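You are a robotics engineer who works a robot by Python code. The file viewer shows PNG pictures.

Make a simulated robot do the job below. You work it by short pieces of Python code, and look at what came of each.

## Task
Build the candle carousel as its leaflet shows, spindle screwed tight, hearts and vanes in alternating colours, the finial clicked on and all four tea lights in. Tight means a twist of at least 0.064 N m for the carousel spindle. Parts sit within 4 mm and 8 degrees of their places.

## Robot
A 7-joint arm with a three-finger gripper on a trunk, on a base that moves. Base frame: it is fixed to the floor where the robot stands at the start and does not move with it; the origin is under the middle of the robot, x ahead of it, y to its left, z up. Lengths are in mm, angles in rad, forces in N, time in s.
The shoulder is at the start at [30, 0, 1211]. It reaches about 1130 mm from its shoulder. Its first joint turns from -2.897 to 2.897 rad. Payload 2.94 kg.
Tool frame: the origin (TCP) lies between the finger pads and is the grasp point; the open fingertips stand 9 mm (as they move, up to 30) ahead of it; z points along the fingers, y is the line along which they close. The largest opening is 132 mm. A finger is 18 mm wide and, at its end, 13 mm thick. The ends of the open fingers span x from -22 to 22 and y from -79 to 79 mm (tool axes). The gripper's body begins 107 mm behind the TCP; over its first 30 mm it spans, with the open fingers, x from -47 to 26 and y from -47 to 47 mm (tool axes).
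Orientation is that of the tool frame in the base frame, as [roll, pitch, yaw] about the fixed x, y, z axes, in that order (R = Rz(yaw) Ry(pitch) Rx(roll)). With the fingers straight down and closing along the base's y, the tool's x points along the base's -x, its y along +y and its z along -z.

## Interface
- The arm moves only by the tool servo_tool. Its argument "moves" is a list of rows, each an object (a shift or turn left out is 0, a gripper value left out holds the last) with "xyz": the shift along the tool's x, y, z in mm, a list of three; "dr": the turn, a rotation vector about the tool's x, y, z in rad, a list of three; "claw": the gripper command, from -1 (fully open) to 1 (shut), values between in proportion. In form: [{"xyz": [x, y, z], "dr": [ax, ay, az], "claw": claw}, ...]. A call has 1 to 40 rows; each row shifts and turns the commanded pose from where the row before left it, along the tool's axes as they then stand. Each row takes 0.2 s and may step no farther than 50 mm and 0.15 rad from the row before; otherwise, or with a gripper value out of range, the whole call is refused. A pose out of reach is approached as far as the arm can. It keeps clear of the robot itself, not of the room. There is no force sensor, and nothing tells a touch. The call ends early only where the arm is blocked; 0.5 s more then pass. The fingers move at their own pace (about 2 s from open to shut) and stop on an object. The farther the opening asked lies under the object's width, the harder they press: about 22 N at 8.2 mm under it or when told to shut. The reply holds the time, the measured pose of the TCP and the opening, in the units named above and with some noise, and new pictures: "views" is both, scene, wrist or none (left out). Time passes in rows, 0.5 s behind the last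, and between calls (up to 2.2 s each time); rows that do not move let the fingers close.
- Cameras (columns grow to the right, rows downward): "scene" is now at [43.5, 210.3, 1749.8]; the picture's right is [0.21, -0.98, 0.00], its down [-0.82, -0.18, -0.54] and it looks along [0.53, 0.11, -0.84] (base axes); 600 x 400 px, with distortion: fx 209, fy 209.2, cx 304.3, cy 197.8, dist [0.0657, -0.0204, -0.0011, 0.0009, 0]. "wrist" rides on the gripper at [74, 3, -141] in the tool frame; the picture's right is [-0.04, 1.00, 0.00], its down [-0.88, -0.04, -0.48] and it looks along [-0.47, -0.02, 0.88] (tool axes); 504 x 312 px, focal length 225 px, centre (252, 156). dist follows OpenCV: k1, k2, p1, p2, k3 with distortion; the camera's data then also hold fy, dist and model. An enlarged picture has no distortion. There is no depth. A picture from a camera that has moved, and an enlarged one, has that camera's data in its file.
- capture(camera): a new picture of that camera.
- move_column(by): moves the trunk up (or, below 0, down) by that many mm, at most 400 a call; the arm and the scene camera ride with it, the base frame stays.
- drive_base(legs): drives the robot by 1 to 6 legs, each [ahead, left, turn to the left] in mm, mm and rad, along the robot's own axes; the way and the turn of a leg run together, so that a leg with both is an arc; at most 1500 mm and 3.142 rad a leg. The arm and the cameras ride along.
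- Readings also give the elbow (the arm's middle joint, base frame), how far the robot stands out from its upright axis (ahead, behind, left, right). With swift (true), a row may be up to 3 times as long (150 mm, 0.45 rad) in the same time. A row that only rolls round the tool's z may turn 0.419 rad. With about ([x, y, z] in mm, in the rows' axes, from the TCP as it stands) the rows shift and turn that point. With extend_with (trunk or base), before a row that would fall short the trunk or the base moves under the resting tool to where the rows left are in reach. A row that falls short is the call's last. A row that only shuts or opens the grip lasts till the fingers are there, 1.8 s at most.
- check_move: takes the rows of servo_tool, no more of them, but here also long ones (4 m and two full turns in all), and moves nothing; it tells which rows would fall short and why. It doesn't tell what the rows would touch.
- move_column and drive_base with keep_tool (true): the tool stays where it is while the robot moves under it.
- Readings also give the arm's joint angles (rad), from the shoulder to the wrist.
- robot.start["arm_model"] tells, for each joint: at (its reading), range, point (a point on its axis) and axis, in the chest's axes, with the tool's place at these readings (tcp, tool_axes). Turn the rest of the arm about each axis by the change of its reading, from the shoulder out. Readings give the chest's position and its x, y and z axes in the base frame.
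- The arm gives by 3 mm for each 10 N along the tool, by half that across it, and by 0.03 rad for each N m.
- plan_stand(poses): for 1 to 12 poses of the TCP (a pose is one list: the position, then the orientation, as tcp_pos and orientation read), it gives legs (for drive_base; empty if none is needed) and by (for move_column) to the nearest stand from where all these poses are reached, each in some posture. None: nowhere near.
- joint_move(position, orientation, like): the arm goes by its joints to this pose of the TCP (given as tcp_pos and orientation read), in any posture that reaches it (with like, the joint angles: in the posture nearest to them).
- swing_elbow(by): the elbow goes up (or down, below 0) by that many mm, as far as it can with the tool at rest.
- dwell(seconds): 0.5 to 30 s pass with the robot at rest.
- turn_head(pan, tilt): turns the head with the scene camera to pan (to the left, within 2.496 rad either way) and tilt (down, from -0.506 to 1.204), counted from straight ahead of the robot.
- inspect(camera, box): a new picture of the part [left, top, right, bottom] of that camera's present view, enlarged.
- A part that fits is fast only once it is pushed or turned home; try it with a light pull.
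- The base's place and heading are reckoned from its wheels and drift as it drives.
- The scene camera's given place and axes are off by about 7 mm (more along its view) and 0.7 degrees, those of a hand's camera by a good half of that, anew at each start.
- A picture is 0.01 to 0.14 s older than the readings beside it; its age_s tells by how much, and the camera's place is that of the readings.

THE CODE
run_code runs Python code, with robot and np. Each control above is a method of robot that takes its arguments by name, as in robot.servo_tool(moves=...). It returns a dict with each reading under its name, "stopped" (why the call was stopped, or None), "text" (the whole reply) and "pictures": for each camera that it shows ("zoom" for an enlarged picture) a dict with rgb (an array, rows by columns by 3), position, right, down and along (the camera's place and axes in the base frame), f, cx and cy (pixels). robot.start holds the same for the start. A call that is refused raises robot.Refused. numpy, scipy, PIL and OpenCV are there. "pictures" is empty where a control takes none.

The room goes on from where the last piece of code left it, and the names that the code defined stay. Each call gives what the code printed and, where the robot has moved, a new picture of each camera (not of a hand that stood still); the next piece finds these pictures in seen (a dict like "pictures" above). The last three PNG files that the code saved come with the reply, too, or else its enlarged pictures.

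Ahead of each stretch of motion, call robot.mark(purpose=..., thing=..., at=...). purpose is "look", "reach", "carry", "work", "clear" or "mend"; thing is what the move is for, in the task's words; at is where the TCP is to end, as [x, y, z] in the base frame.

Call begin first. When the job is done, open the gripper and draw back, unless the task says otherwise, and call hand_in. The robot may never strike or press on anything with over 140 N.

Request:
begin()

```text
The code runs in /workdir/runs/start0.
time_s: 0.0
tcp_pos: [54.1, 373.5, 1126.6]
orientation: [-3.141, 0.0, 3.141]
gripper_width: 132.1
joint angles: [-1.508, -0.323, 0.579, 2.007, 0.0, 0.876, 1.508]
elbow: [30.2, 26.6, 1627.0]
trunk travel left (down, up): [-274.0, 266.0]
robot x, y, heading: [-1.8, -0.7, 0.002]
stands out: [270.0, 270.0, 462.0, 270.0]
chest position: [1.5, 3.5, 1210.1]
chest axes: [[1.0, 0.0, -0.0007], [0.0, 1.0, -0.0028], [0.0007, 0.0028, 1.0]]
head pan, tilt: [0.209, 1.002]
at 0 s; pictures: scene, wrist
```

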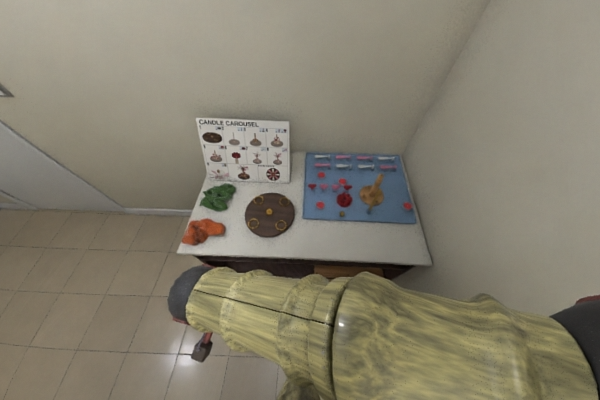

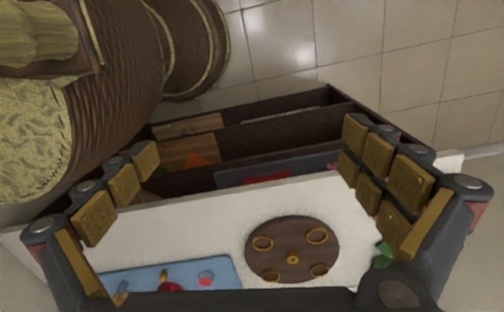

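```python
from PIL import Image
import os
print(robot.start.keys())
print(robot.start['arm_model'])
def save(p,name):
    Image.fromarray(np.asarray(p['rgb']).astype(np.uint8)).save(name)
def meta(p): return {k:v for k,v in p.items() if k!='rgb'}
r=robot.inspect(camera='scene',box=[190,112,300,188]); z1=r['pictures']['zoom']; print(meta(z1), z1['rgb'].shape); save(z1,'a.png')
r=robot.inspect(camera='scene',box=[295,145,425,230]); z2=r['pictures']['zoom']; save(z2,'b.png')
r=robot.inspect(camera='scene',box=[170,170,310,260]); z3=r['pictures']['zoom']; save(z3,'c.png')
print(r['text'])
```

```text
dict_keys(['stopped', 'text', 'time_s', 'tcp_pos', 'orientation', 'gripper_width', 'joint angles', 'elbow', 'trunk travel left (down, up)', 'robot x, y, heading', 'stands out', 'chest position', 'chest axes', 'head pan, tilt', 'pictures', 'arm_model'])
{'at': [-1.50831, -0.32254, 0.57893, 2.00713, 0.0, 0.87633, 1.50831], 'range': [[-2.86234, 2.86234], [-1.46608, 2.05949], [-0.45379, 1.65806], [0.03491, 2.56563], [-2.86234, 2.86234], [-2.00713, 2.00713], [-3.00197, 3.00197]], 'point': [[29.3, -2.9, -176.9], [29.2, -3.4, 1.1], [24.6, -74.7, 213.0], [30.6, 21.4, 419.0], [38.6, 149.5, 367.0], [52.2, 365.6, 188.4], [52.2, 365.9, 118.4]], 'axis': [[0.0007, 0.0028, -1.0], [-0.9981, 0.0624, -0.0005], [-0.9981, 0.0624, -0.0005], [-0.9981, 0.0624, -0.0005], [0.0484, 0.7699, -0.6364], [-0.9981, 0.0624, -0.0004], [0.0007, 0.0047, -1.0]], 'slides': [False, False, False, False, False, False, False], 'tcp': [52.4, 366.8, -79.6], 'tool_axes': [[-1.0, 0.0, -0.0007], [0.0, 1.0, 0.0047], [0.0007, 0.0047, -1.0]]}
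{'position': array([  43.5,  210.3, 1749.8]), 'right': array([ 0.2079, -0.9781,  0.0026]), 'down': array([-0.824 , -0.1766, -0.5383]), 'along': array([ 0.527 ,  0.1097, -0.8427]), 'f': 1100.3, 'cx': 607.4, 'cy': 445.9, 'age_s': 0.047} (396, 600, 3)
4.37 times; it has an f, cx and cy of its own
at 0 s; pictures: a.png, b.png, c.png
```

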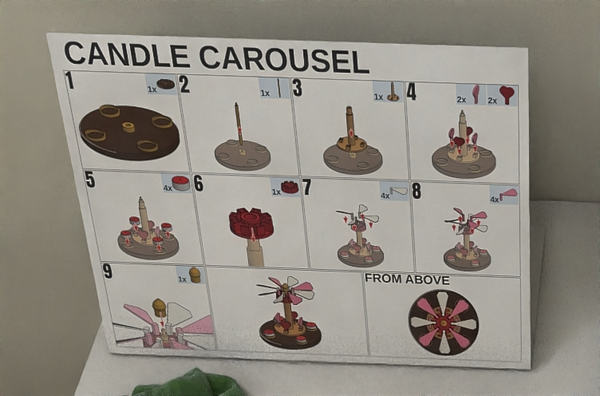

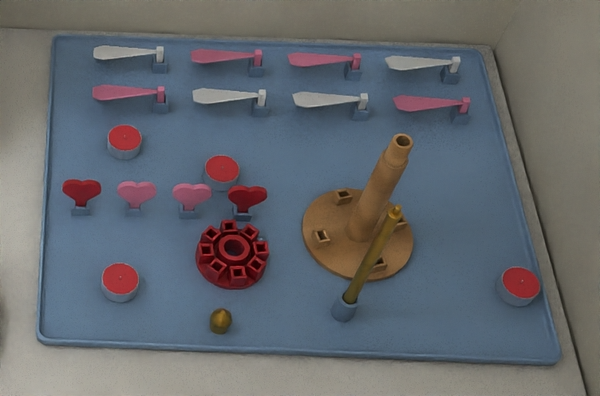

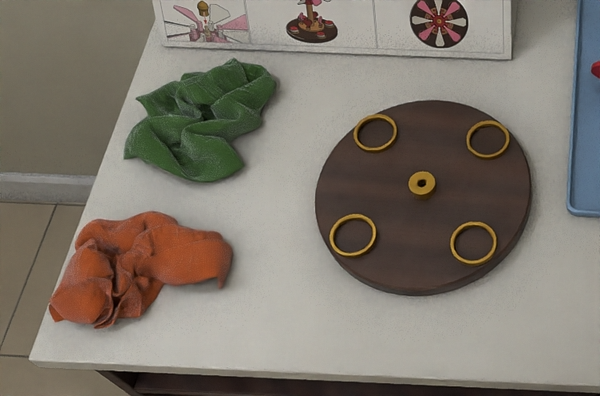

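```python
def zoom(cam,box,name=None,scale=1):
    r=robot.inspect(camera=cam,box=[float(b) for b in box]); z=r['pictures']['zoom']
    if name:
        im=Image.fromarray(np.asarray(z['rgb']).astype(np.uint8))
        if scale!=1: im=im.resize((int(im.width*scale),int(im.height*scale)),Image.LANCZOS)
        im.save(name)
    return z
zoom('scene',[198,122,246,154],'a.png',1.6)
zoom('scene',[244,124,292,156],'b.png',1.6)
zoom('scene',[203,146,251,178],'c.png',1.6)
```

```text
at 0 s; pictures: a.png, b.png, c.png
```

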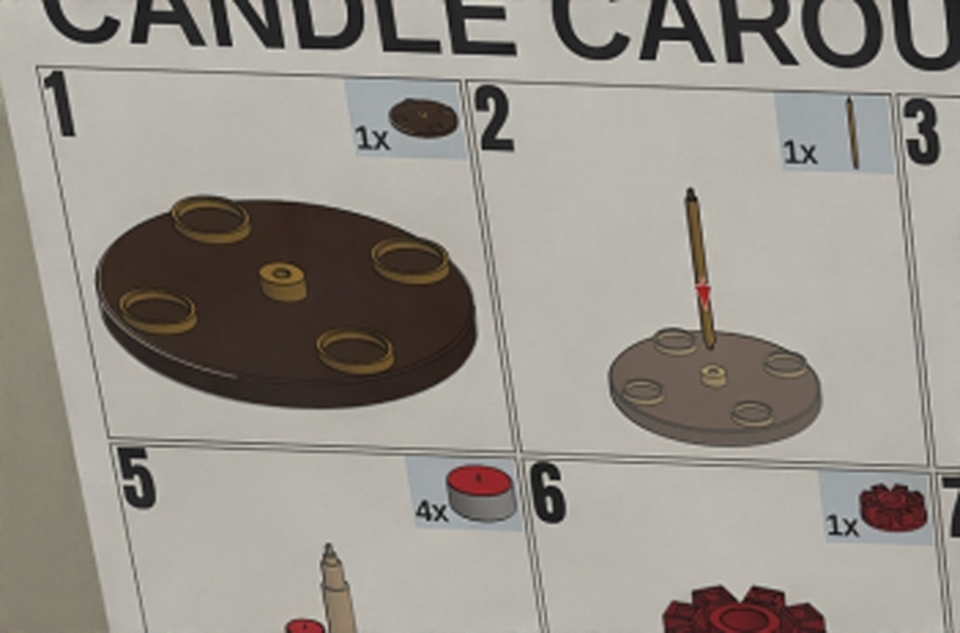

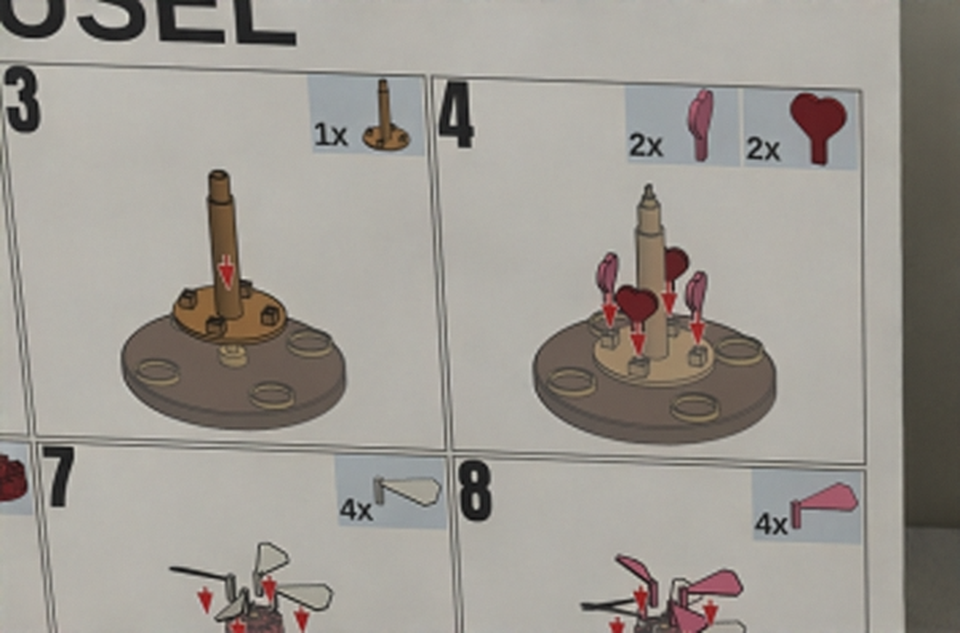

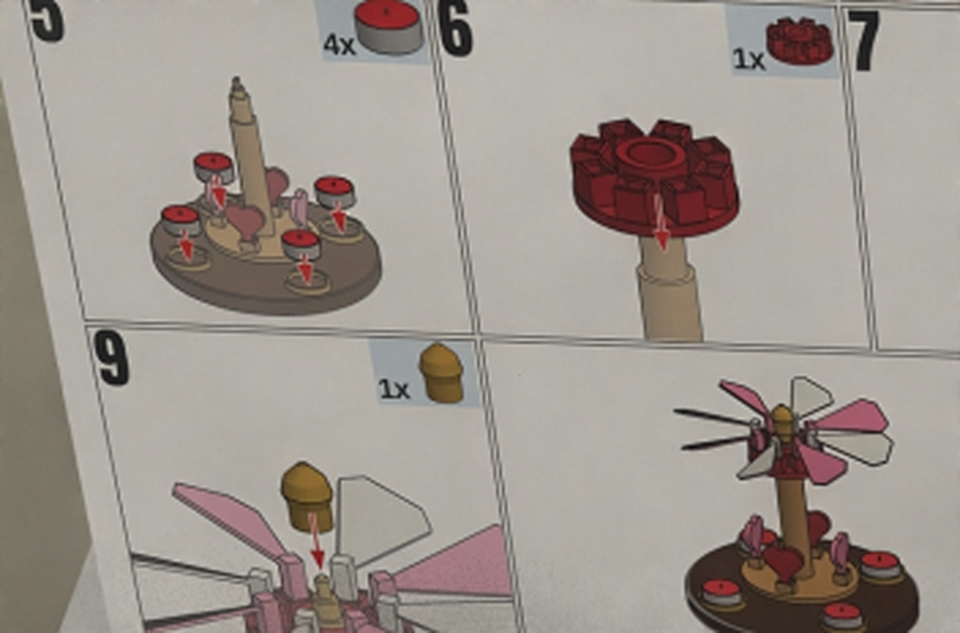

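```python
zoom('scene',[244,144,292,176],'a.png',1.6)
zoom('scene',[205,160,253,186],'b.png',1.6)
zoom('scene',[250,160,292,186],'c.png',1.6)
```

```text
at 0 s; pictures: a.png, b.png, c.png
```

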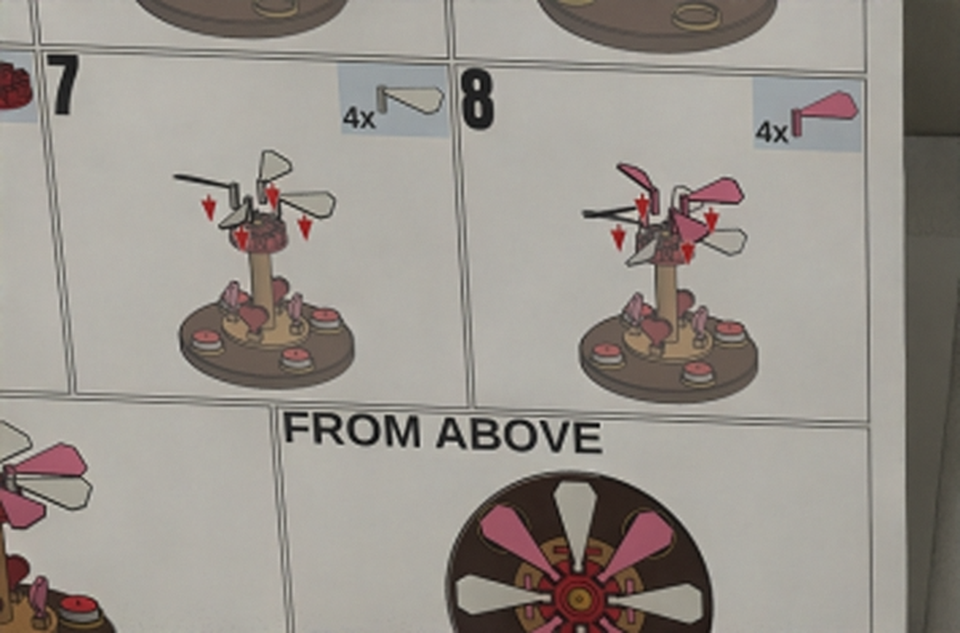

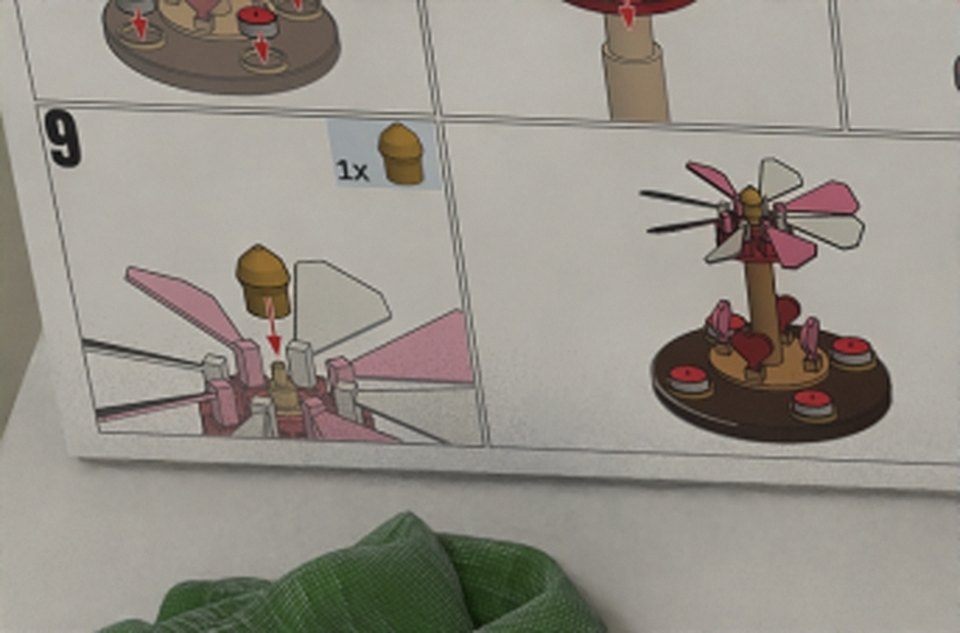

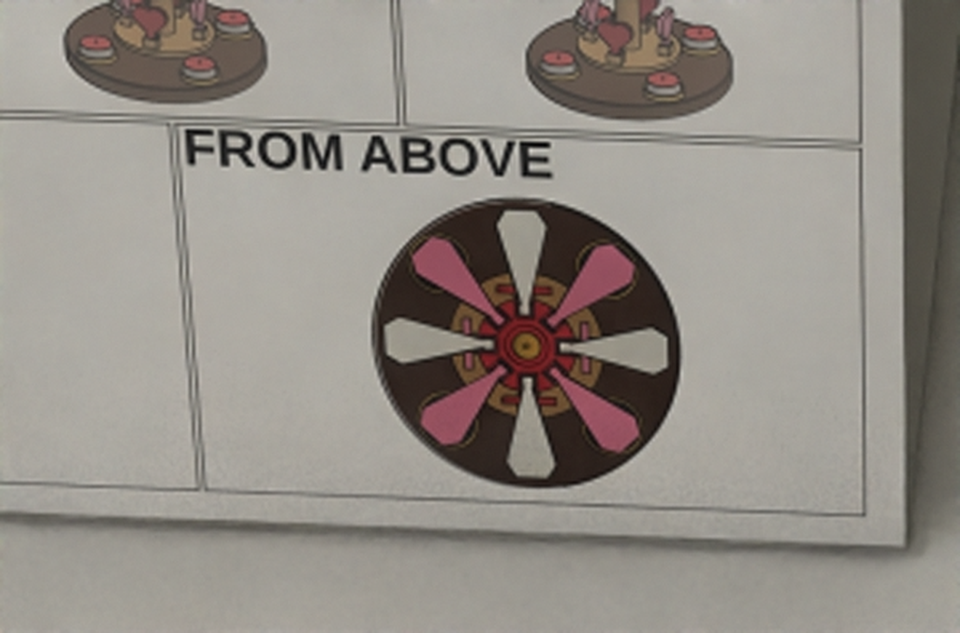

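```python
S0={}
S0['v1']=zoom('scene',[305,148,357,182],'a.png',1.8)
S0['v2']=zoom('scene',[352,148,404,182],'b.png',1.8)
S0['h']=zoom('scene',[303,170,358,206],'c.png',1.8)
for k in S0: print(k,meta(S0[k]))
```

```text
v1 {'position': array([  43.5,  210.3, 1749.8]), 'right': array([ 0.2079, -0.9781,  0.0026]), 'down': array([-0.824 , -0.1766, -0.5383]), 'along': array([ 0.527 ,  0.1097, -0.8427]), 'f': 2421.5, 'cx': -7.8, 'cy': 576.0, 'age_s': 0.047}
v2 {'position': array([  43.5,  210.3, 1749.8]), 'right': array([ 0.2079, -0.9781,  0.0026]), 'down': array([-0.824 , -0.1766, -0.5383]), 'along': array([ 0.527 ,  0.1097, -0.8427]), 'f': 2444.4, 'cx': -551.3, 'cy': 576.7, 'age_s': 0.047}
h {'position': array([  43.5,  210.3, 1749.8]), 'right': array([ 0.2079, -0.9781,  0.0026]), 'down': array([-0.824 , -0.1766, -0.5383]), 'along': array([ 0.527 ,  0.1097, -0.8427]), 'f': 2290.5, 'cx': 14.3, 'cy': 304.7, 'age_s': 0.047}
at 0 s; pictures: a.png, b.png, c.png
```

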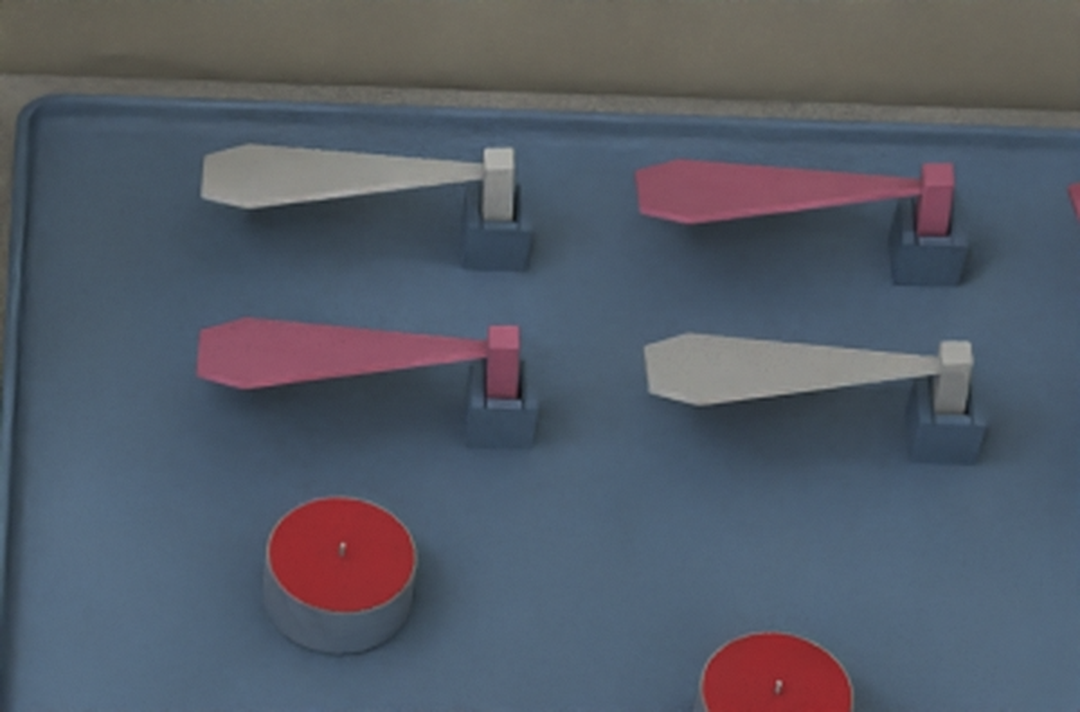

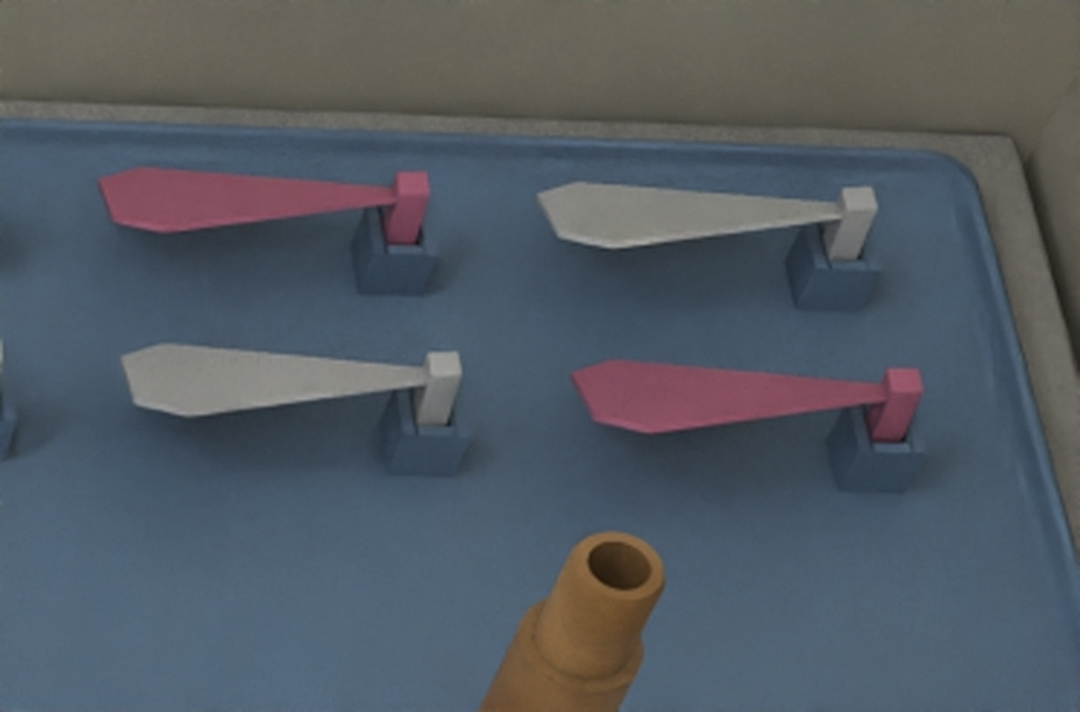

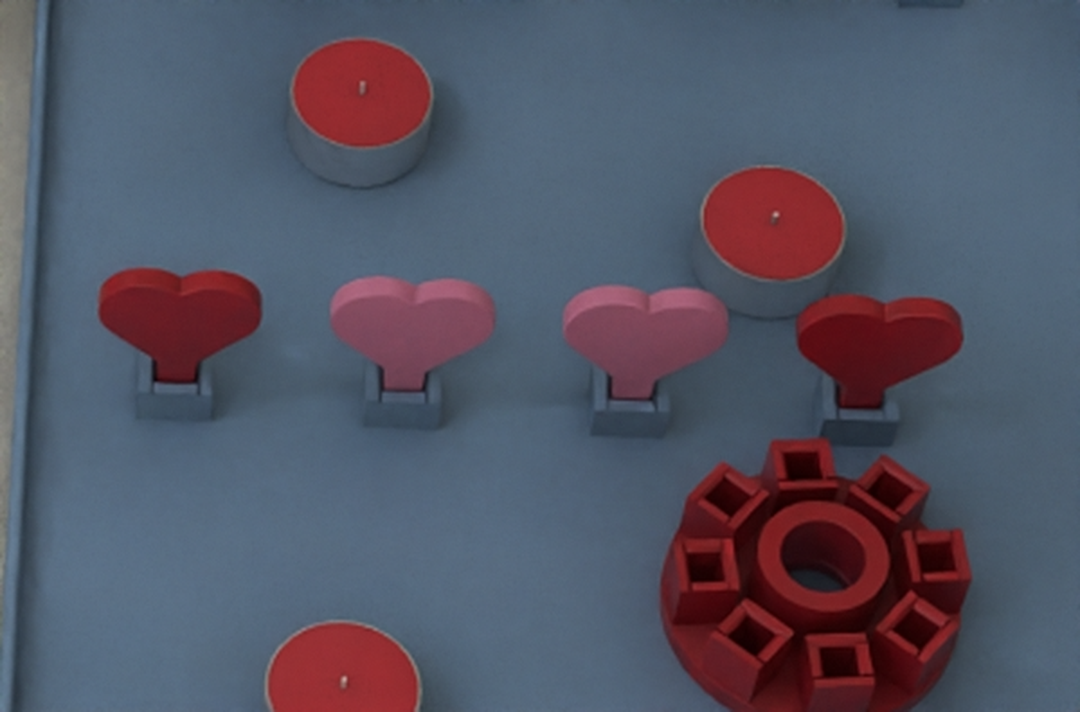

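```python
S0['hub']=zoom('scene',[312,185,370,223],'a.png',1.8)
S0['sp']=zoom('scene',[345,170,420,220],'b.png',1.8)
S0['base']=zoom('scene',[232,188,308,240],'c.png',1.8)
for k in S0: print(k,meta(S0[k]))
```

```text
v1 {'position': array([  43.5,  210.3, 1749.8]), 'right': array([ 0.2079, -0.9781,  0.0026]), 'down': array([-0.824 , -0.1766, -0.5383]), 'along': array([ 0.527 ,  0.1097, -0.8427]), 'f': 2421.5, 'cx': -7.8, 'cy': 576.0, 'age_s': 0.047}
v2 {'position': array([  43.5,  210.3, 1749.8]), 'right': array([ 0.2079, -0.9781,  0.0026]), 'down': array([-0.824 , -0.1766, -0.5383]), 'along': array([ 0.527 ,  0.1097, -0.8427]), 'f': 2444.4, 'cx': -551.3, 'cy': 576.7, 'age_s': 0.047}
h {'position': array([  43.5,  210.3, 1749.8]), 'right': array([ 0.2079, -0.9781,  0.0026]), 'down': array([-0.824 , -0.1766, -0.5383]), 'along': array([ 0.527 ,  0.1097, -0.8427]), 'f': 2290.5, 'cx': 14.3, 'cy': 304.7, 'age_s': 0.047}
hub {'position': array([  43.5,  210.3, 1749.8]), 'right': array([ 0.2079, -0.9781,  0.0026]), 'down': array([-0.824 , -0.1766, -0.5383]), 'along': array([ 0.527 ,  0.1097, -0.8427]), 'f': 2175.9, 'cx': -79.8, 'cy': 133.1, 'age_s': 0.047}
sp {'position': array([  43.5,  210.3, 1749.8]), 'right': array([ 0.2079, -0.9781,  0.0026]), 'down': array([-0.824 , -0.1766, -0.5383]), 'along': array([ 0.527 ,  0.1097, -0.8427]), 'f': 1660.5, 'cx': -312.1, 'cy': 219.7, 'age_s': 0.047}
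base {'position': array([  43.5,  210.3, 1749.8]), 'right': array([ 0.2079, -0.9781,  0.0026]), 'down': array([-0.824 , -0.1766, -0.5383]), 'along': array([ 0.527 ,  0.1097, -0.8427]), 'f': 1594.6, 'cx': 559.6, 'cy': 74.7, 'age_s': 0.047}
at 0 s; pictures: a.png, b.png, c.png
```

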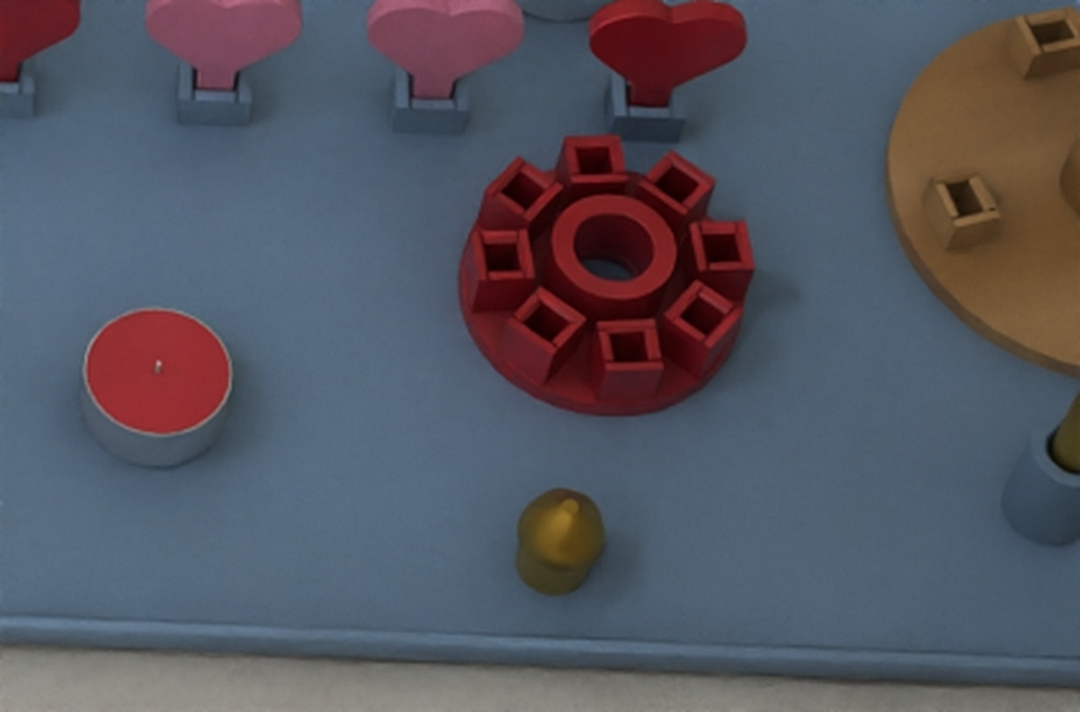

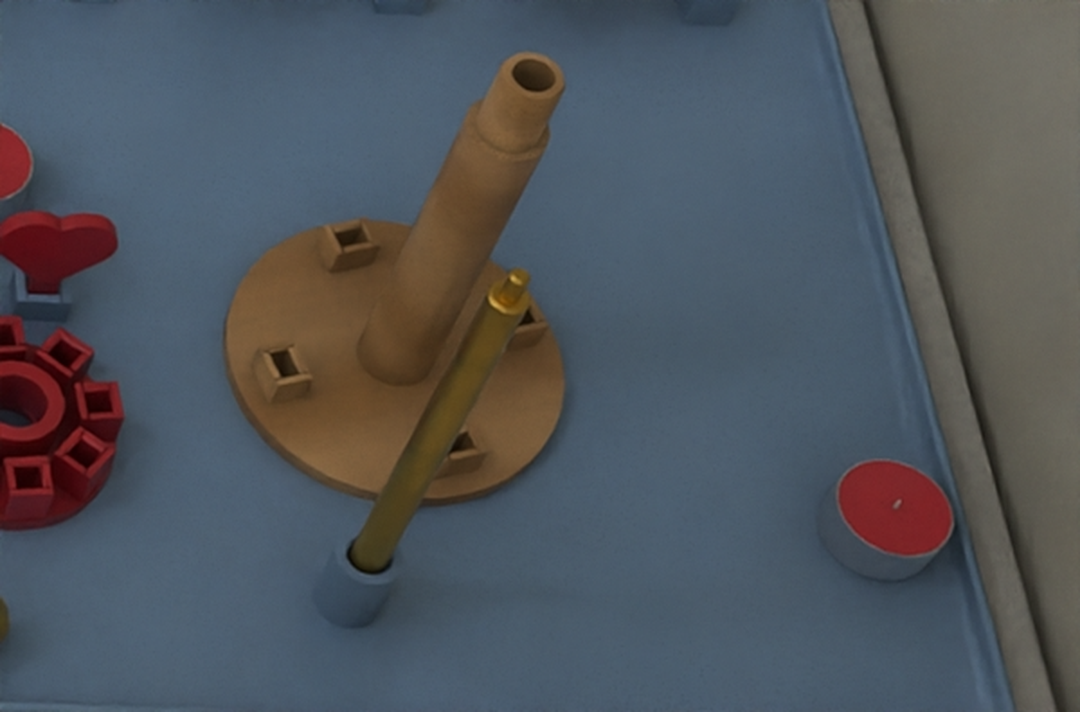

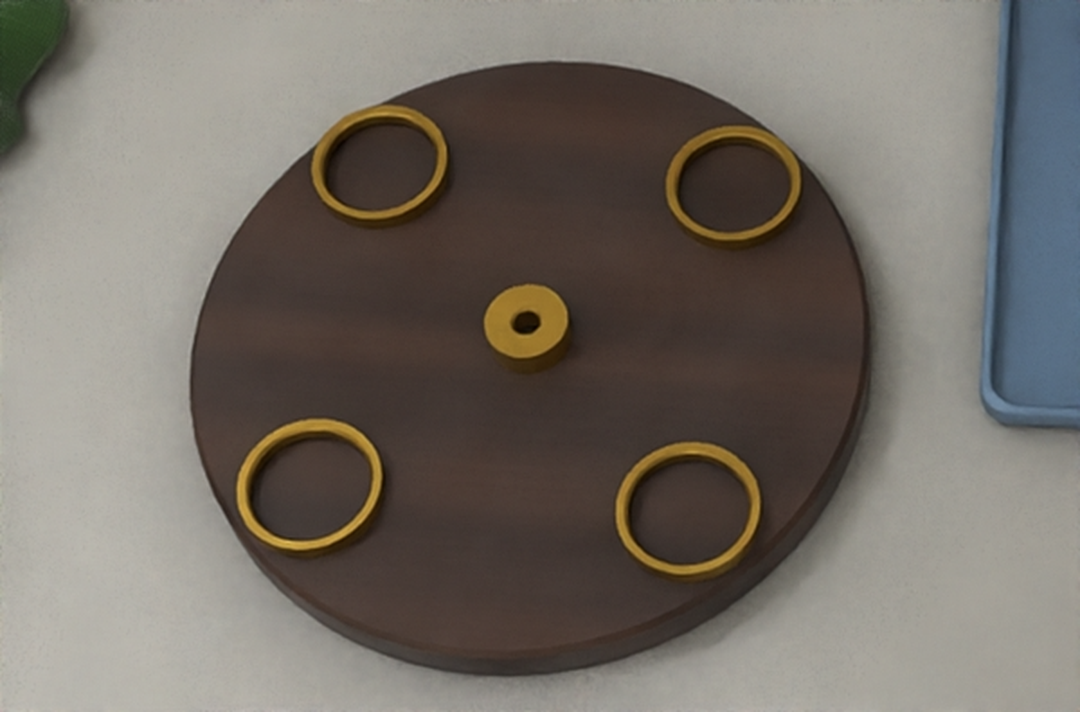

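```python
W0={}
W0['base']=zoom('wrist',[235,205,355,290],'a.png',1.8)
W0['mat']=zoom('wrist',[90,230,250,312],'b.png',1.8)
W0['all']=zoom('wrist',[0,0,504,312],'c.png',2)
for k in W0: print(k,meta(W0[k]),W0[k]['rgb'].shape)
print(meta(robot.start['pictures']['wrist']))
print(meta(robot.start['pictures']['scene']))
```

```text
base {'position': array([ -20.4,  375.8, 1267.5]), 'right': array([ 4.310e-02,  9.991e-01, -9.000e-04]), 'down': array([ 0.8791, -0.0375,  0.4752]), 'along': array([ 0.4747, -0.0213, -0.8799]), 'f': 827.3, 'cx': 94.2, 'cy': -179.9, 'age_s': 0.04} (312, 504, 3)
mat {'position': array([ -20.4,  375.8, 1267.5]), 'right': array([ 4.310e-02,  9.991e-01, -9.000e-04]), 'down': array([ 0.8791, -0.0375,  0.4752]), 'along': array([ 0.4747, -0.0213, -0.8799]), 'f': 710.0, 'cx': 510.3, 'cy': -179.4, 'age_s': 0.04} (312, 504, 3)
all {'position': array([ -20.4,  375.8, 1267.5]), 'right': array([ 4.310e-02,  9.991e-01, -9.000e-04]), 'down': array([ 0.8791, -0.0375,  0.4752]), 'along': array([ 0.4747, -0.0213, -0.8799]), 'f': 225.4, 'cx': 252.0, 'cy': 156.0, 'age_s': 0.04} (312, 504, 3)
{'position': array([ -20.4,  375.8, 1267.5]), 'right': array([ 4.310e-02,  9.991e-01, -9.000e-04]), 'down': array([ 0.8791, -0.0375,  0.4752]), 'along': array([ 0.4747, -0.0213, -0.8799]), 'f': 225.4, 'cx': 252.0, 'cy': 156.0, 'age_s': 0.04}
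{'position': array([  43.5,  210.3, 1749.8]), 'right': array([ 0.2079, -0.9781,  0.0026]), 'down': array([-0.824 , -0.1766, -0.5383]), 'along': array([ 0.527 ,  0.1097, -0.8427]), 'f': 209.0, 'cx': 304.3, 'cy': 197.8, 'fy': 209.2, 'dist': array([ 0.0657, -0.0204, -0.0011,  0.0009,  0.    ]), 'model': 'radial', 'age_s': 0.047}
at 0 s; pictures: a.png, b.png, c.png
```

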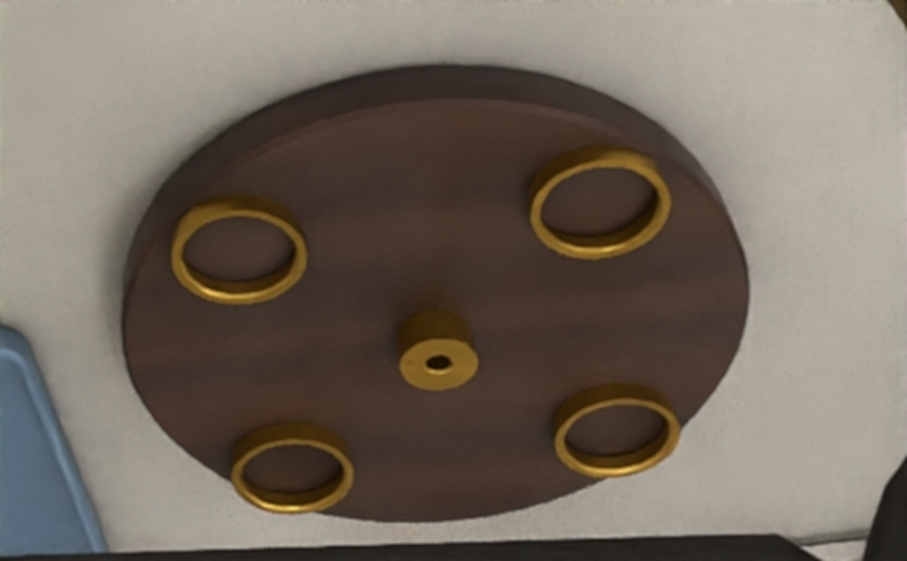

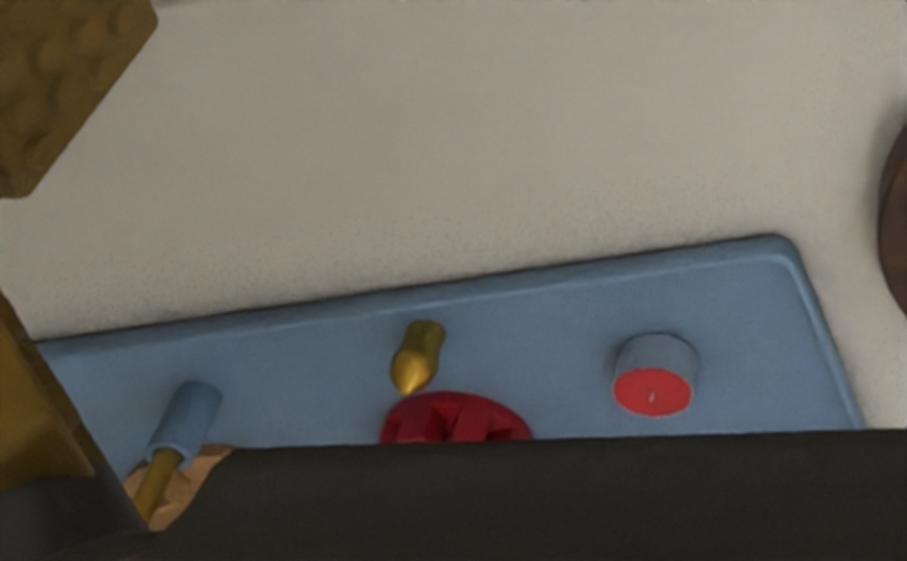

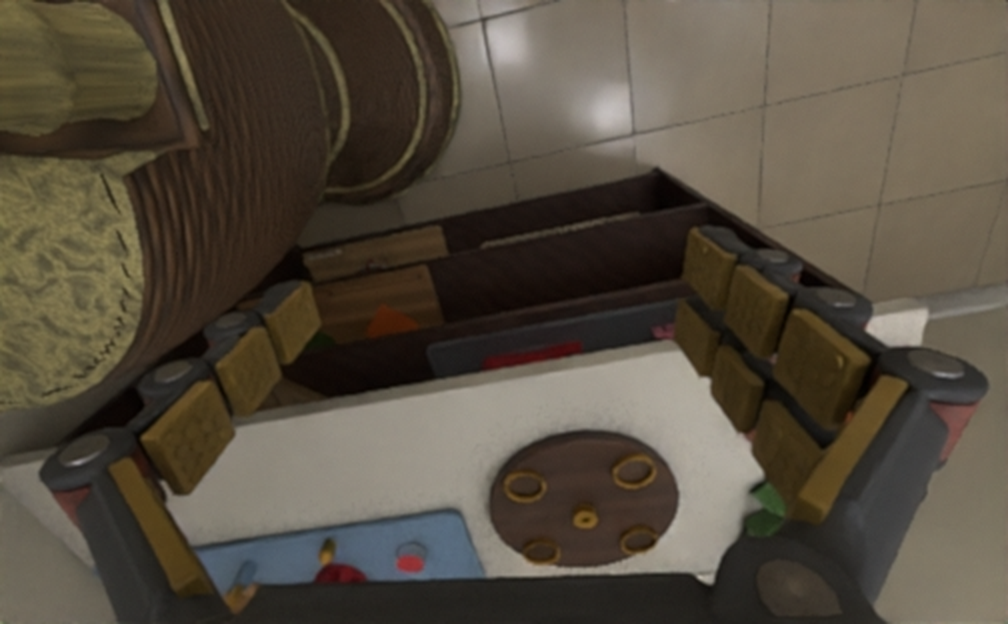

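```python
from scipy.spatial.transform import Rotation as Rot
from scipy.optimize import least_squares
import cv2
np.set_printoptions(precision=2,suppress=True,linewidth=160)
def ray(p,u,v,s=1.0):
    # u,v in a picture shown at scale s
    u=(u+0.5)/s-0.5; v=(v+0.5)/s-0.5
    d=np.array(p['along'])+np.array(p['right'])*(u-p['cx'])/p['f']+np.array(p['down'])*(v-p['cy'])/p['f']
    return np.array(p['position'],float), d/np.linalg.norm(d)
def tri(rays):
    A=np.zeros((3,3));b=np.zeros(3)
    for o,d in rays:
        M=np.eye(3)-np.outer(d,d);A+=M;b+=M@o
    x=np.linalg.solve(A,b)
    return x,[float(np.round(np.linalg.norm(np.cross(x-o,d)),2)) for o,d in rays]
def onz(r,z):
    o,d=r; return o+d*(z-o[2])/d[2]
def proj(p,X,s=1.0):
    X=np.asarray(X,float)-np.array(p['position'])
    z=X@np.array(p['along']); u=X@np.array(p['right'])/z*p['f']+p['cx']; v=X@np.array(p['down'])/z*p['f']+p['cy']
    return np.stack([(u+0.5)*s-0.5,(v+0.5)*s-0.5],-1)
pairs={'boss':((526,321),(438,363)),'rNL':((310,484),(600,204)),'rNR':((688,508),(239,256)),'rFL':((380,163),(617,437)),'rFR':((734,183),(292,474))}
for k,(a,b) in pairs.items():
    print(k,tri([ray(S0['base'],*a,1.8),ray(W0['base'],*b,1.8)]))
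print('fin',tri([ray(S0['hub'],569,506,1.8),ray(W0['mat'],409,392,1.8)]))
print('tea',tri([ray(S0['hub'],158,371,1.8),ray(W0['mat'],653,392,1.8)]))
print('holder',tri([ray(S0['sp'],372,556,1.8),ray(W0['mat'],168,456,1.8)]))
```

```text
boss (array([461.84, 456.62, 910.16]), [4.42, 4.42])
rNL (array([395.6 , 511.73, 897.96]), [3.86, 3.86])
rNR (array([408.01, 385.98, 906.46]), [5.15, 5.15])
rFL (array([514.65, 527.3 , 904.39]), [3.44, 3.44])
rFR (array([530.14, 403.58, 906.6 ]), [4.63, 4.63])
fin (array([519.78, 130.48, 921.14]), [5.32, 5.32])
tea (array([544.75, 233.44, 907.85]), [5.44, 5.44])
holder (array([558.62,  11.5 , 924.06]), [5.87, 5.87])
at 0 s; pictures: none, as the robot has not moved
```

```python
ZT=885
def P(k,u,v,z,s=1.8): return onz(ray(S0[k],u,v,s),z)
def height(k,uvb,zb,uvt,s=1.8):
    B=P(k,*uvb,zb,s); o,d=ray(S0[k],*uvt,s)
    t=((B-o)[:2]@d[:2])/(d[:2]@d[:2]); return B,o+d*t
print('tray corners',P('v1',25,100,ZT+3),P('v2',965,155,ZT+3),P('base',985,415,ZT+3))
print('table far right',P('v2',1012,136,ZT-3),P('v2',1080,335,ZT-3),P('sp',1057,712,ZT-3),P('v1',0,75,ZT-3))
print('spindle',height('sp',(352,598),ZT,(519,275)), height('sp',(352,598),ZT,(509,297)),height('sp',(352,598),ZT,(372,553)))
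print('turnt',height('sp',(396,358),ZT+5,(533,75)),height('sp',(396,358),ZT+5,(510,125)))
print('turnt dia',np.linalg.norm(P('sp',226,340,ZT+5)-P('sp',565,380,ZT+5)))
for k,uv in [('v1',(499,156)),('v1',(938,171)),('v2',(412,180)),('v2',(858,195)),('v1',(504,334)),('v1',(956,349)),('v2',(443,360)),('v2',(903,377))]:
    print('vane',P(k,*uv,ZT+36))
print('vane holder',height('v1',(502,447),ZT,(504,420)),P('v1',469,447,ZT),P('v1',535,447,ZT))
print('stem top',P('v1',489,341,ZT+36),P('v1',519,341,ZT+36),P('v1',489,326,ZT+36),P('v1',519,326,ZT+36))
print('blade',P('v1',198,375,ZT+30),P('v1',200,330,ZT+30),P('v1',245,388,ZT+30),P('v1',248,319,ZT+30))
print('hub',P('hub',614,246,ZT+22),P('hub',552,246,ZT+22),P('hub',676,246,ZT+22),P('hub',574,246,ZT+22),P('hub',654,246,ZT+22))
for uv in [(503,257),(723,245),(593,161),(629,346)]: print('sock',P('hub',*uv,ZT+22))
print('hearts',[P('h',*uv,ZT+48) for uv in [(181,275),(414,283),(647,292),(882,301)]],np.linalg.norm(P('h',99,295,ZT+38)-P('h',262,300,ZT+38)))
print('base',P('base',191,380,900),P('base',866,330,900))
```

```text
tray corners [880.51 375.09 888.  ] [ 965.76 -130.29  888.  ] [471.81 306.75 888.  ]
table far right [ 982.03 -145.26  882.  ] [ 912.71 -160.36  882.  ] [ 577.2  -213.43  882.  ] [894.15 384.88 882.  ]
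spindle (array([570.08,  12.25, 885.  ]), array([ 570.7 ,   13.92, 1069.51])) (array([570.08,  12.25, 885.  ]), array([ 570.55,   13.52, 1059.06])) (array([570.08,  12.25, 885.  ]), array([570.49,  13.35, 913.89]))
turnt (array([665.43,   2.97, 890.  ]), array([ 665.72,    3.84, 1044.46])) (array([665.43,   2.97, 890.  ]), array([ 665.58,    3.4 , 1020.28]))
turnt dia 115.15878422808474
vane [854.76 244.61 921.  ]
vane [873.41 132.79 921.  ]
vane [891.72  21.4  921.  ]
vane [910.41 -90.15 921.  ]
vane [794.51 234.47 921.  ]
vane [813.43 122.72 921.  ]
vane [831.9   11.46 921.  ]
vane [ 850.24 -100.23  921.  ]
vane holder (array([788.8 , 230.42, 885.  ]), array([788.78, 230.98, 895.47])) [787.01 238.74 885.  ] [790.59 222.1  885.  ]
stem top [791.41 237.82 921.  ] [792.99 230.44 921.  ] [796.36 238.55 921.  ] [797.95 231.16 921.  ]
blade [770.21 308.   915.  ] [785.06 310.24 915.  ] [768.47 295.67 915.  ] [791.27 298.99 915.  ]
hub [609.28 130.64 907.  ] [605.96 146.13 907.  ] [612.6  115.16 907.  ] [607.14 140.63 907.  ] [611.42 120.65 907.  ]
sock [600.03 157.96 907.  ]
sock [615.42 103.45 907.  ]
sock [634.22 138.73 907.  ]
sock [580.3 123.8 907. ]
hearts [array([640.32, 296.04, 933.  ]), array([649.92, 239.7 , 933.  ]), array([659.19, 183.45, 933.  ]), array([668.55, 126.86, 933.  ])] 40.36447561395707
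base [423.27 566.61 900.  ] [488.7  351.36 900.  ]
at 0 s; pictures: none, as the robot has not moved
```

```python
np.set_printoptions(precision=4,suppress=True,linewidth=160)
for i in range(3):
    r=robot.capture(camera='wrist'); print(r.keys(), meta(r['pictures']['wrist']))
print(r['text'])
zoom('wrist',[320,100,450,230],'a.png',2)
zoom('wrist',[60,125,190,255],'b.png',2)
zoom('scene',[150,240,330,400],'c.png',1.8)
print({k:v for k,v in robot.start.items() if k not in('pictures','arm_model','text')})
```

```text
dict_keys(['stopped', 'text', 'taken', 'pictures']) {'position': array([ -20.4,  375.8, 1267.5]), 'right': array([ 0.0431,  0.9991, -0.0009]), 'down': array([ 0.8791, -0.0375,  0.4752]), 'along': array([ 0.4747, -0.0213, -0.8799]), 'f': 225.4, 'cx': 252.0, 'cy': 156.0, 'age_s': 0.04}
dict_keys(['stopped', 'text', 'taken', 'pictures']) {'position': array([ -20.4,  375.8, 1267.5]), 'right': array([ 0.0431,  0.9991, -0.0009]), 'down': array([ 0.8791, -0.0375,  0.4752]), 'along': array([ 0.4747, -0.0213, -0.8799]), 'f': 225.4, 'cx': 252.0, 'cy': 156.0, 'age_s': 0.04}
dict_keys(['stopped', 'text', 'taken', 'pictures']) {'position': array([ -20.4,  375.8, 1267.5]), 'right': array([ 0.0431,  0.9991, -0.0009]), 'down': array([ 0.8791, -0.0375,  0.4752]), 'along': array([ 0.4747, -0.0213, -0.8799]), 'f': 225.4, 'cx': 252.0, 'cy': 156.0, 'age_s': 0.04}
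taken
{'stopped': None, 'time_s': 0.0, 'tcp_pos': [54.1, 373.5, 1126.6], 'orientation': [-3.141, 0.0, 3.141], 'gripper_width': 132.1, 'joint angles': [-1.508, -0.323, 0.579, 2.007, 0.0, 0.876, 1.508], 'elbow': [30.2, 26.6, 1627.0], 'trunk travel left (down, up)': [-274.0, 266.0], 'robot x, y, heading': [-1.8, -0.7, 0.002], 'stands out': [270.0, 270.0, 462.0, 270.0], 'chest position': [1.5, 3.5, 1210.1], 'chest axes': [[1.0, 0.0, -0.0007], [0.0, 1.0, -0.0028], [0.0007, 0.0028, 1.0]], 'head pan, tilt': [0.209, 1.002]}
at 0 s; pictures: a.png, b.png, c.png
```

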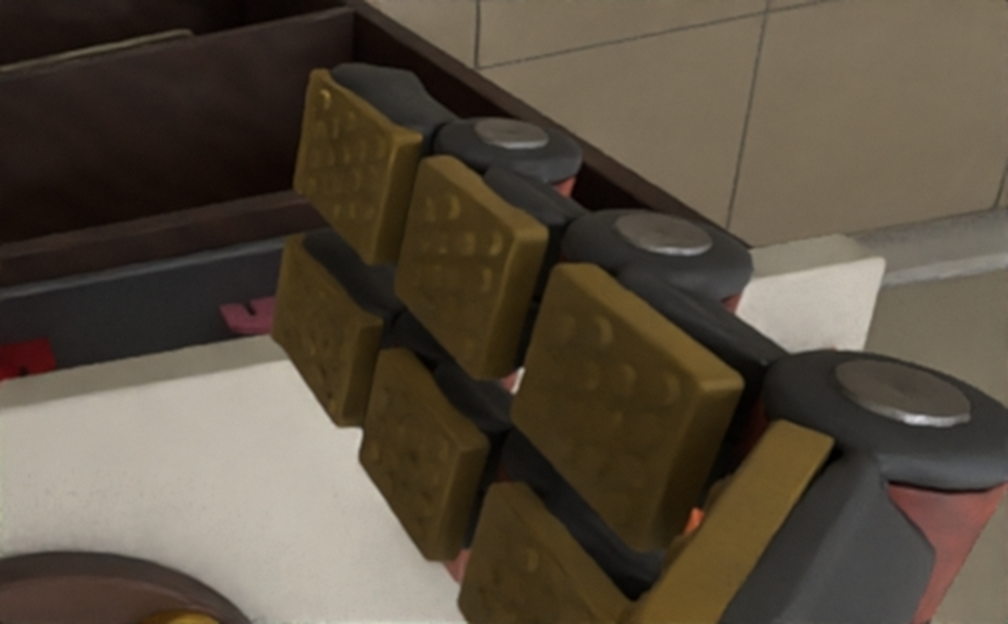

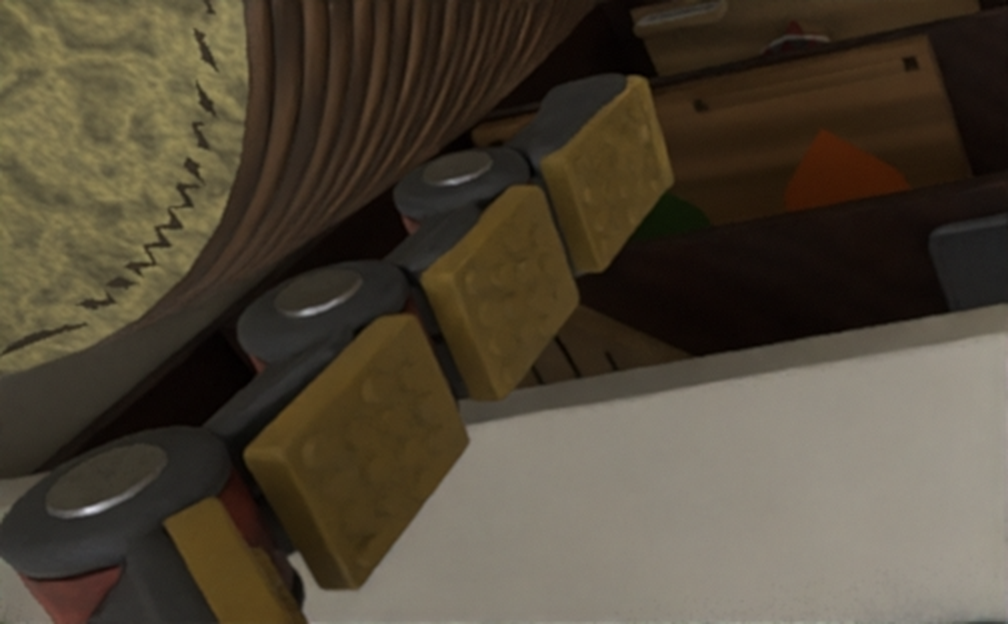

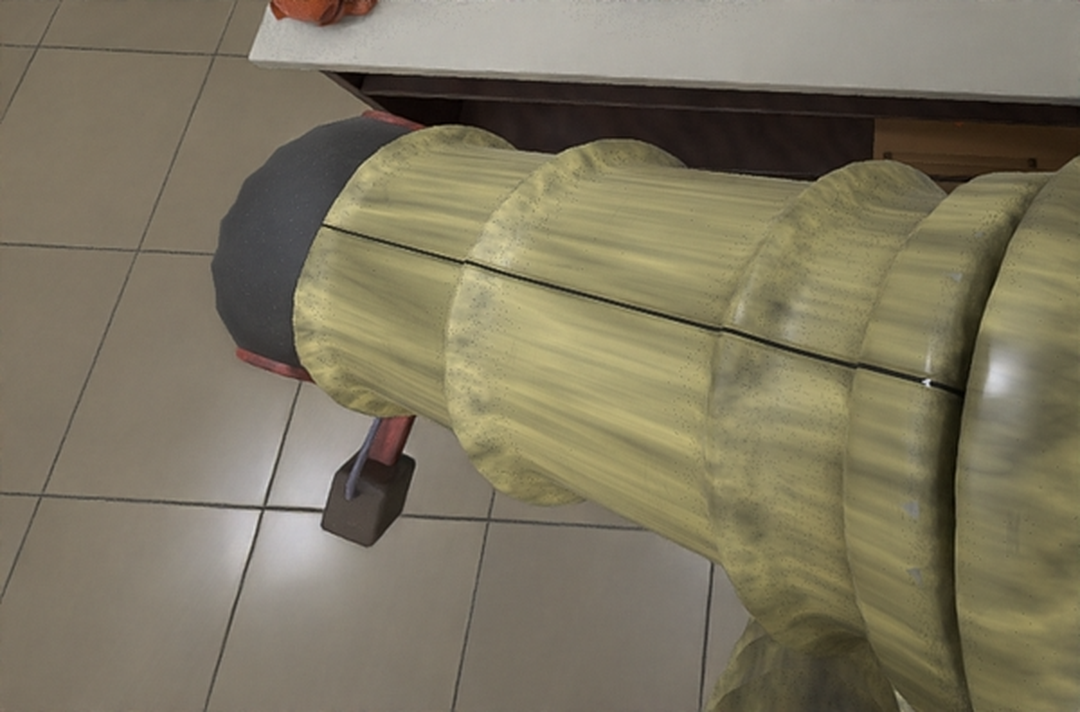

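```python
import pickle
np.set_printoptions(precision=2,suppress=True,linewidth=170)
from scipy.spatial.transform import Slerp
def Rpsi(psi):
    a=np.radians(psi); return np.array([[np.cos(a),np.sin(a),0],[np.sin(a),-np.cos(a),0],[0,0,-1.]])
def Rof(o): return Rot.from_euler('xyz',o).as_matrix()
def clawof(w): return float(np.clip(1-2*w/132.,-1,1))
class St: pass
st=St(); st.p=np.array(robot.start['tcp_pos'],float); st.R=Rof(robot.start['orientation']); st.w=132.; st.last=robot.start
LOG=[]
def plan(wps,v=42.,wr=0.135,acc=16.,blend=25.,vend=None):
    """wps: list of (pos,R[,w]); returns list of (p,R,w), one per row, on a rounded path with eased speed"""
    Ps=[st.p.copy()];Rs=[st.R.copy()];Ws=[st.w]
    for wp in wps:
        Ps.append(np.array(wp[0],float));Rs.append(Rs[-1] if wp[1] is None else wp[1]);Ws.append(wp[2] if len(wp)>2 and wp[2] is not None else Ws[-1])
    Ps=np.array(Ps)
    L=[max(np.linalg.norm(Ps[i+1]-Ps[i]),Rot.from_matrix(Rs[i].T@Rs[i+1]).magnitude()/wr*v,1e-3) for i in range(len(Ps)-1)]
    S=np.r_[0,np.cumsum(L)]; T=S[-1]
    sl=Slerp(S,Rot.from_matrix(np.array(Rs)))
    def pos(s):
        p=np.array([np.interp(s,S,Ps[:,k]) for k in range(3)])
        for i in range(1,len(Ps)-1):
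            b=min(blend,0.45*L[i-1],0.45*L[i])
            if abs(s-S[i])<b:
                t=(s-S[i]+b)/(2*b); A=Ps[i]+(Ps[i-1]-Ps[i])*b/L[i-1]; B=Ps[i]+(Ps[i+1]-Ps[i])*b/L[i]
                p=(1-t)**2*A+2*t*(1-t)*Ps[i]+t*t*B
        return p
    n=1
    while True:
        sp=np.array([min(v,acc*(i+0.7),acc*(n-1-i+0.5)) for i in range(n)])
        if sp.sum()>=T: break
        n+=1
    ss=np.minimum(np.cumsum(sp)*T/sp.sum(),T)
    return [(pos(s),sl([s]).as_matrix()[0],float(np.interp(s,S,Ws))) for s in ss]
def rows_of(traj):
    p,R,w=st.p.copy(),st.R.copy(),st.w; rows=[]
    for q,Q,u in traj:
        row={'xyz':[float(x) for x in R.T@(q-p)],'dr':[float(x) for x in Rot.from_matrix(R.T@Q).as_rotvec()]}
        if u is not None and abs(u-w)>1e-6: row['claw']=clawof(u); w=u
        rows.append(row); p,R=q,Q
    return rows
def psi_of(R): return np.degrees(np.arctan2(R[1,0],R[0,0]))%360
def report(r):
    p=np.array(r['tcp_pos']);R=Rof(r['orientation'])
    print('t',r['time_s'],'tcp',p,'err',p-st.p,'rot err(deg)',np.degrees(Rot.from_matrix(R@st.R.T).as_rotvec()),'psi %.1f'%psi_of(R),'w',r['gripper_width'],'J',np.array(r['joint angles']),'stopped',r['stopped'])
def run(traj,**kw):
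    for i in range(0,len(traj),40):
        part=traj[i:i+40]; rows=rows_of(part)
        r=robot.servo_tool(moves=rows,**kw)
        st.p,st.R=part[-1][0].copy(),part[-1][1].copy()
        for q in part:
            if q[2] is not None: st.w=q[2]
        st.last=r; LOG.append((st.p.copy(),st.R.copy(),{k:v for k,v in r.items() if k!='pictures'}))
        report(r)
        if r['stopped']: print(r['text']); break
    return r
def go(wps,**kw): return run(plan(wps,**kw))
def grip(w): return run([(st.p.copy(),st.R.copy(),w)])
def check(traj):
    r=robot.check_move(moves=rows_of(traj)); print(r['text']); return r
robot.mark(purpose='reach',thing='spindle',at=[570,13,1050])
r=go([((370,270,1140),Rpsi(185),50)])
print(r['text'])
```

```text
t 3.5 tcp [ 368.1  269.3 1142.6] err [-1.9 -0.7  2.6] rot err(deg) [ 0.19  0.19 -0.21] psi 184.8 w 50.3 J [-0.67 -0.19  0.54  1.86  0.01  0.93  0.58] stopped None
time_s: 3.5
tcp_pos: [368.1, 269.3, 1142.6]
orientation: [3.138, -0.003, -3.058]
gripper_width: 50.3
joint angles: [-0.667, -0.194, 0.541, 1.862, 0.007, 0.93, 0.579]
elbow: [90.5, 42.8, 1624.8]
joints allow a turn about the tool's z of: [2.269, -3.491]
trunk travel left (down, up): [-274.0, 266.0]
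robot x, y, heading: [-1.8, -0.7, 0.002]
stands out: [435.0, 270.0, 332.0, 270.0]
chest position: [2.4, 2.7, 1209.2]
chest axes: [[1.0, 0.0, -0.0023], [0.0, 1.0, -0.0024], [0.0023, 0.0024, 1.0]]
head pan, tilt: [0.209, 1.002]
at 3 s; pictures: scene, wrist
```

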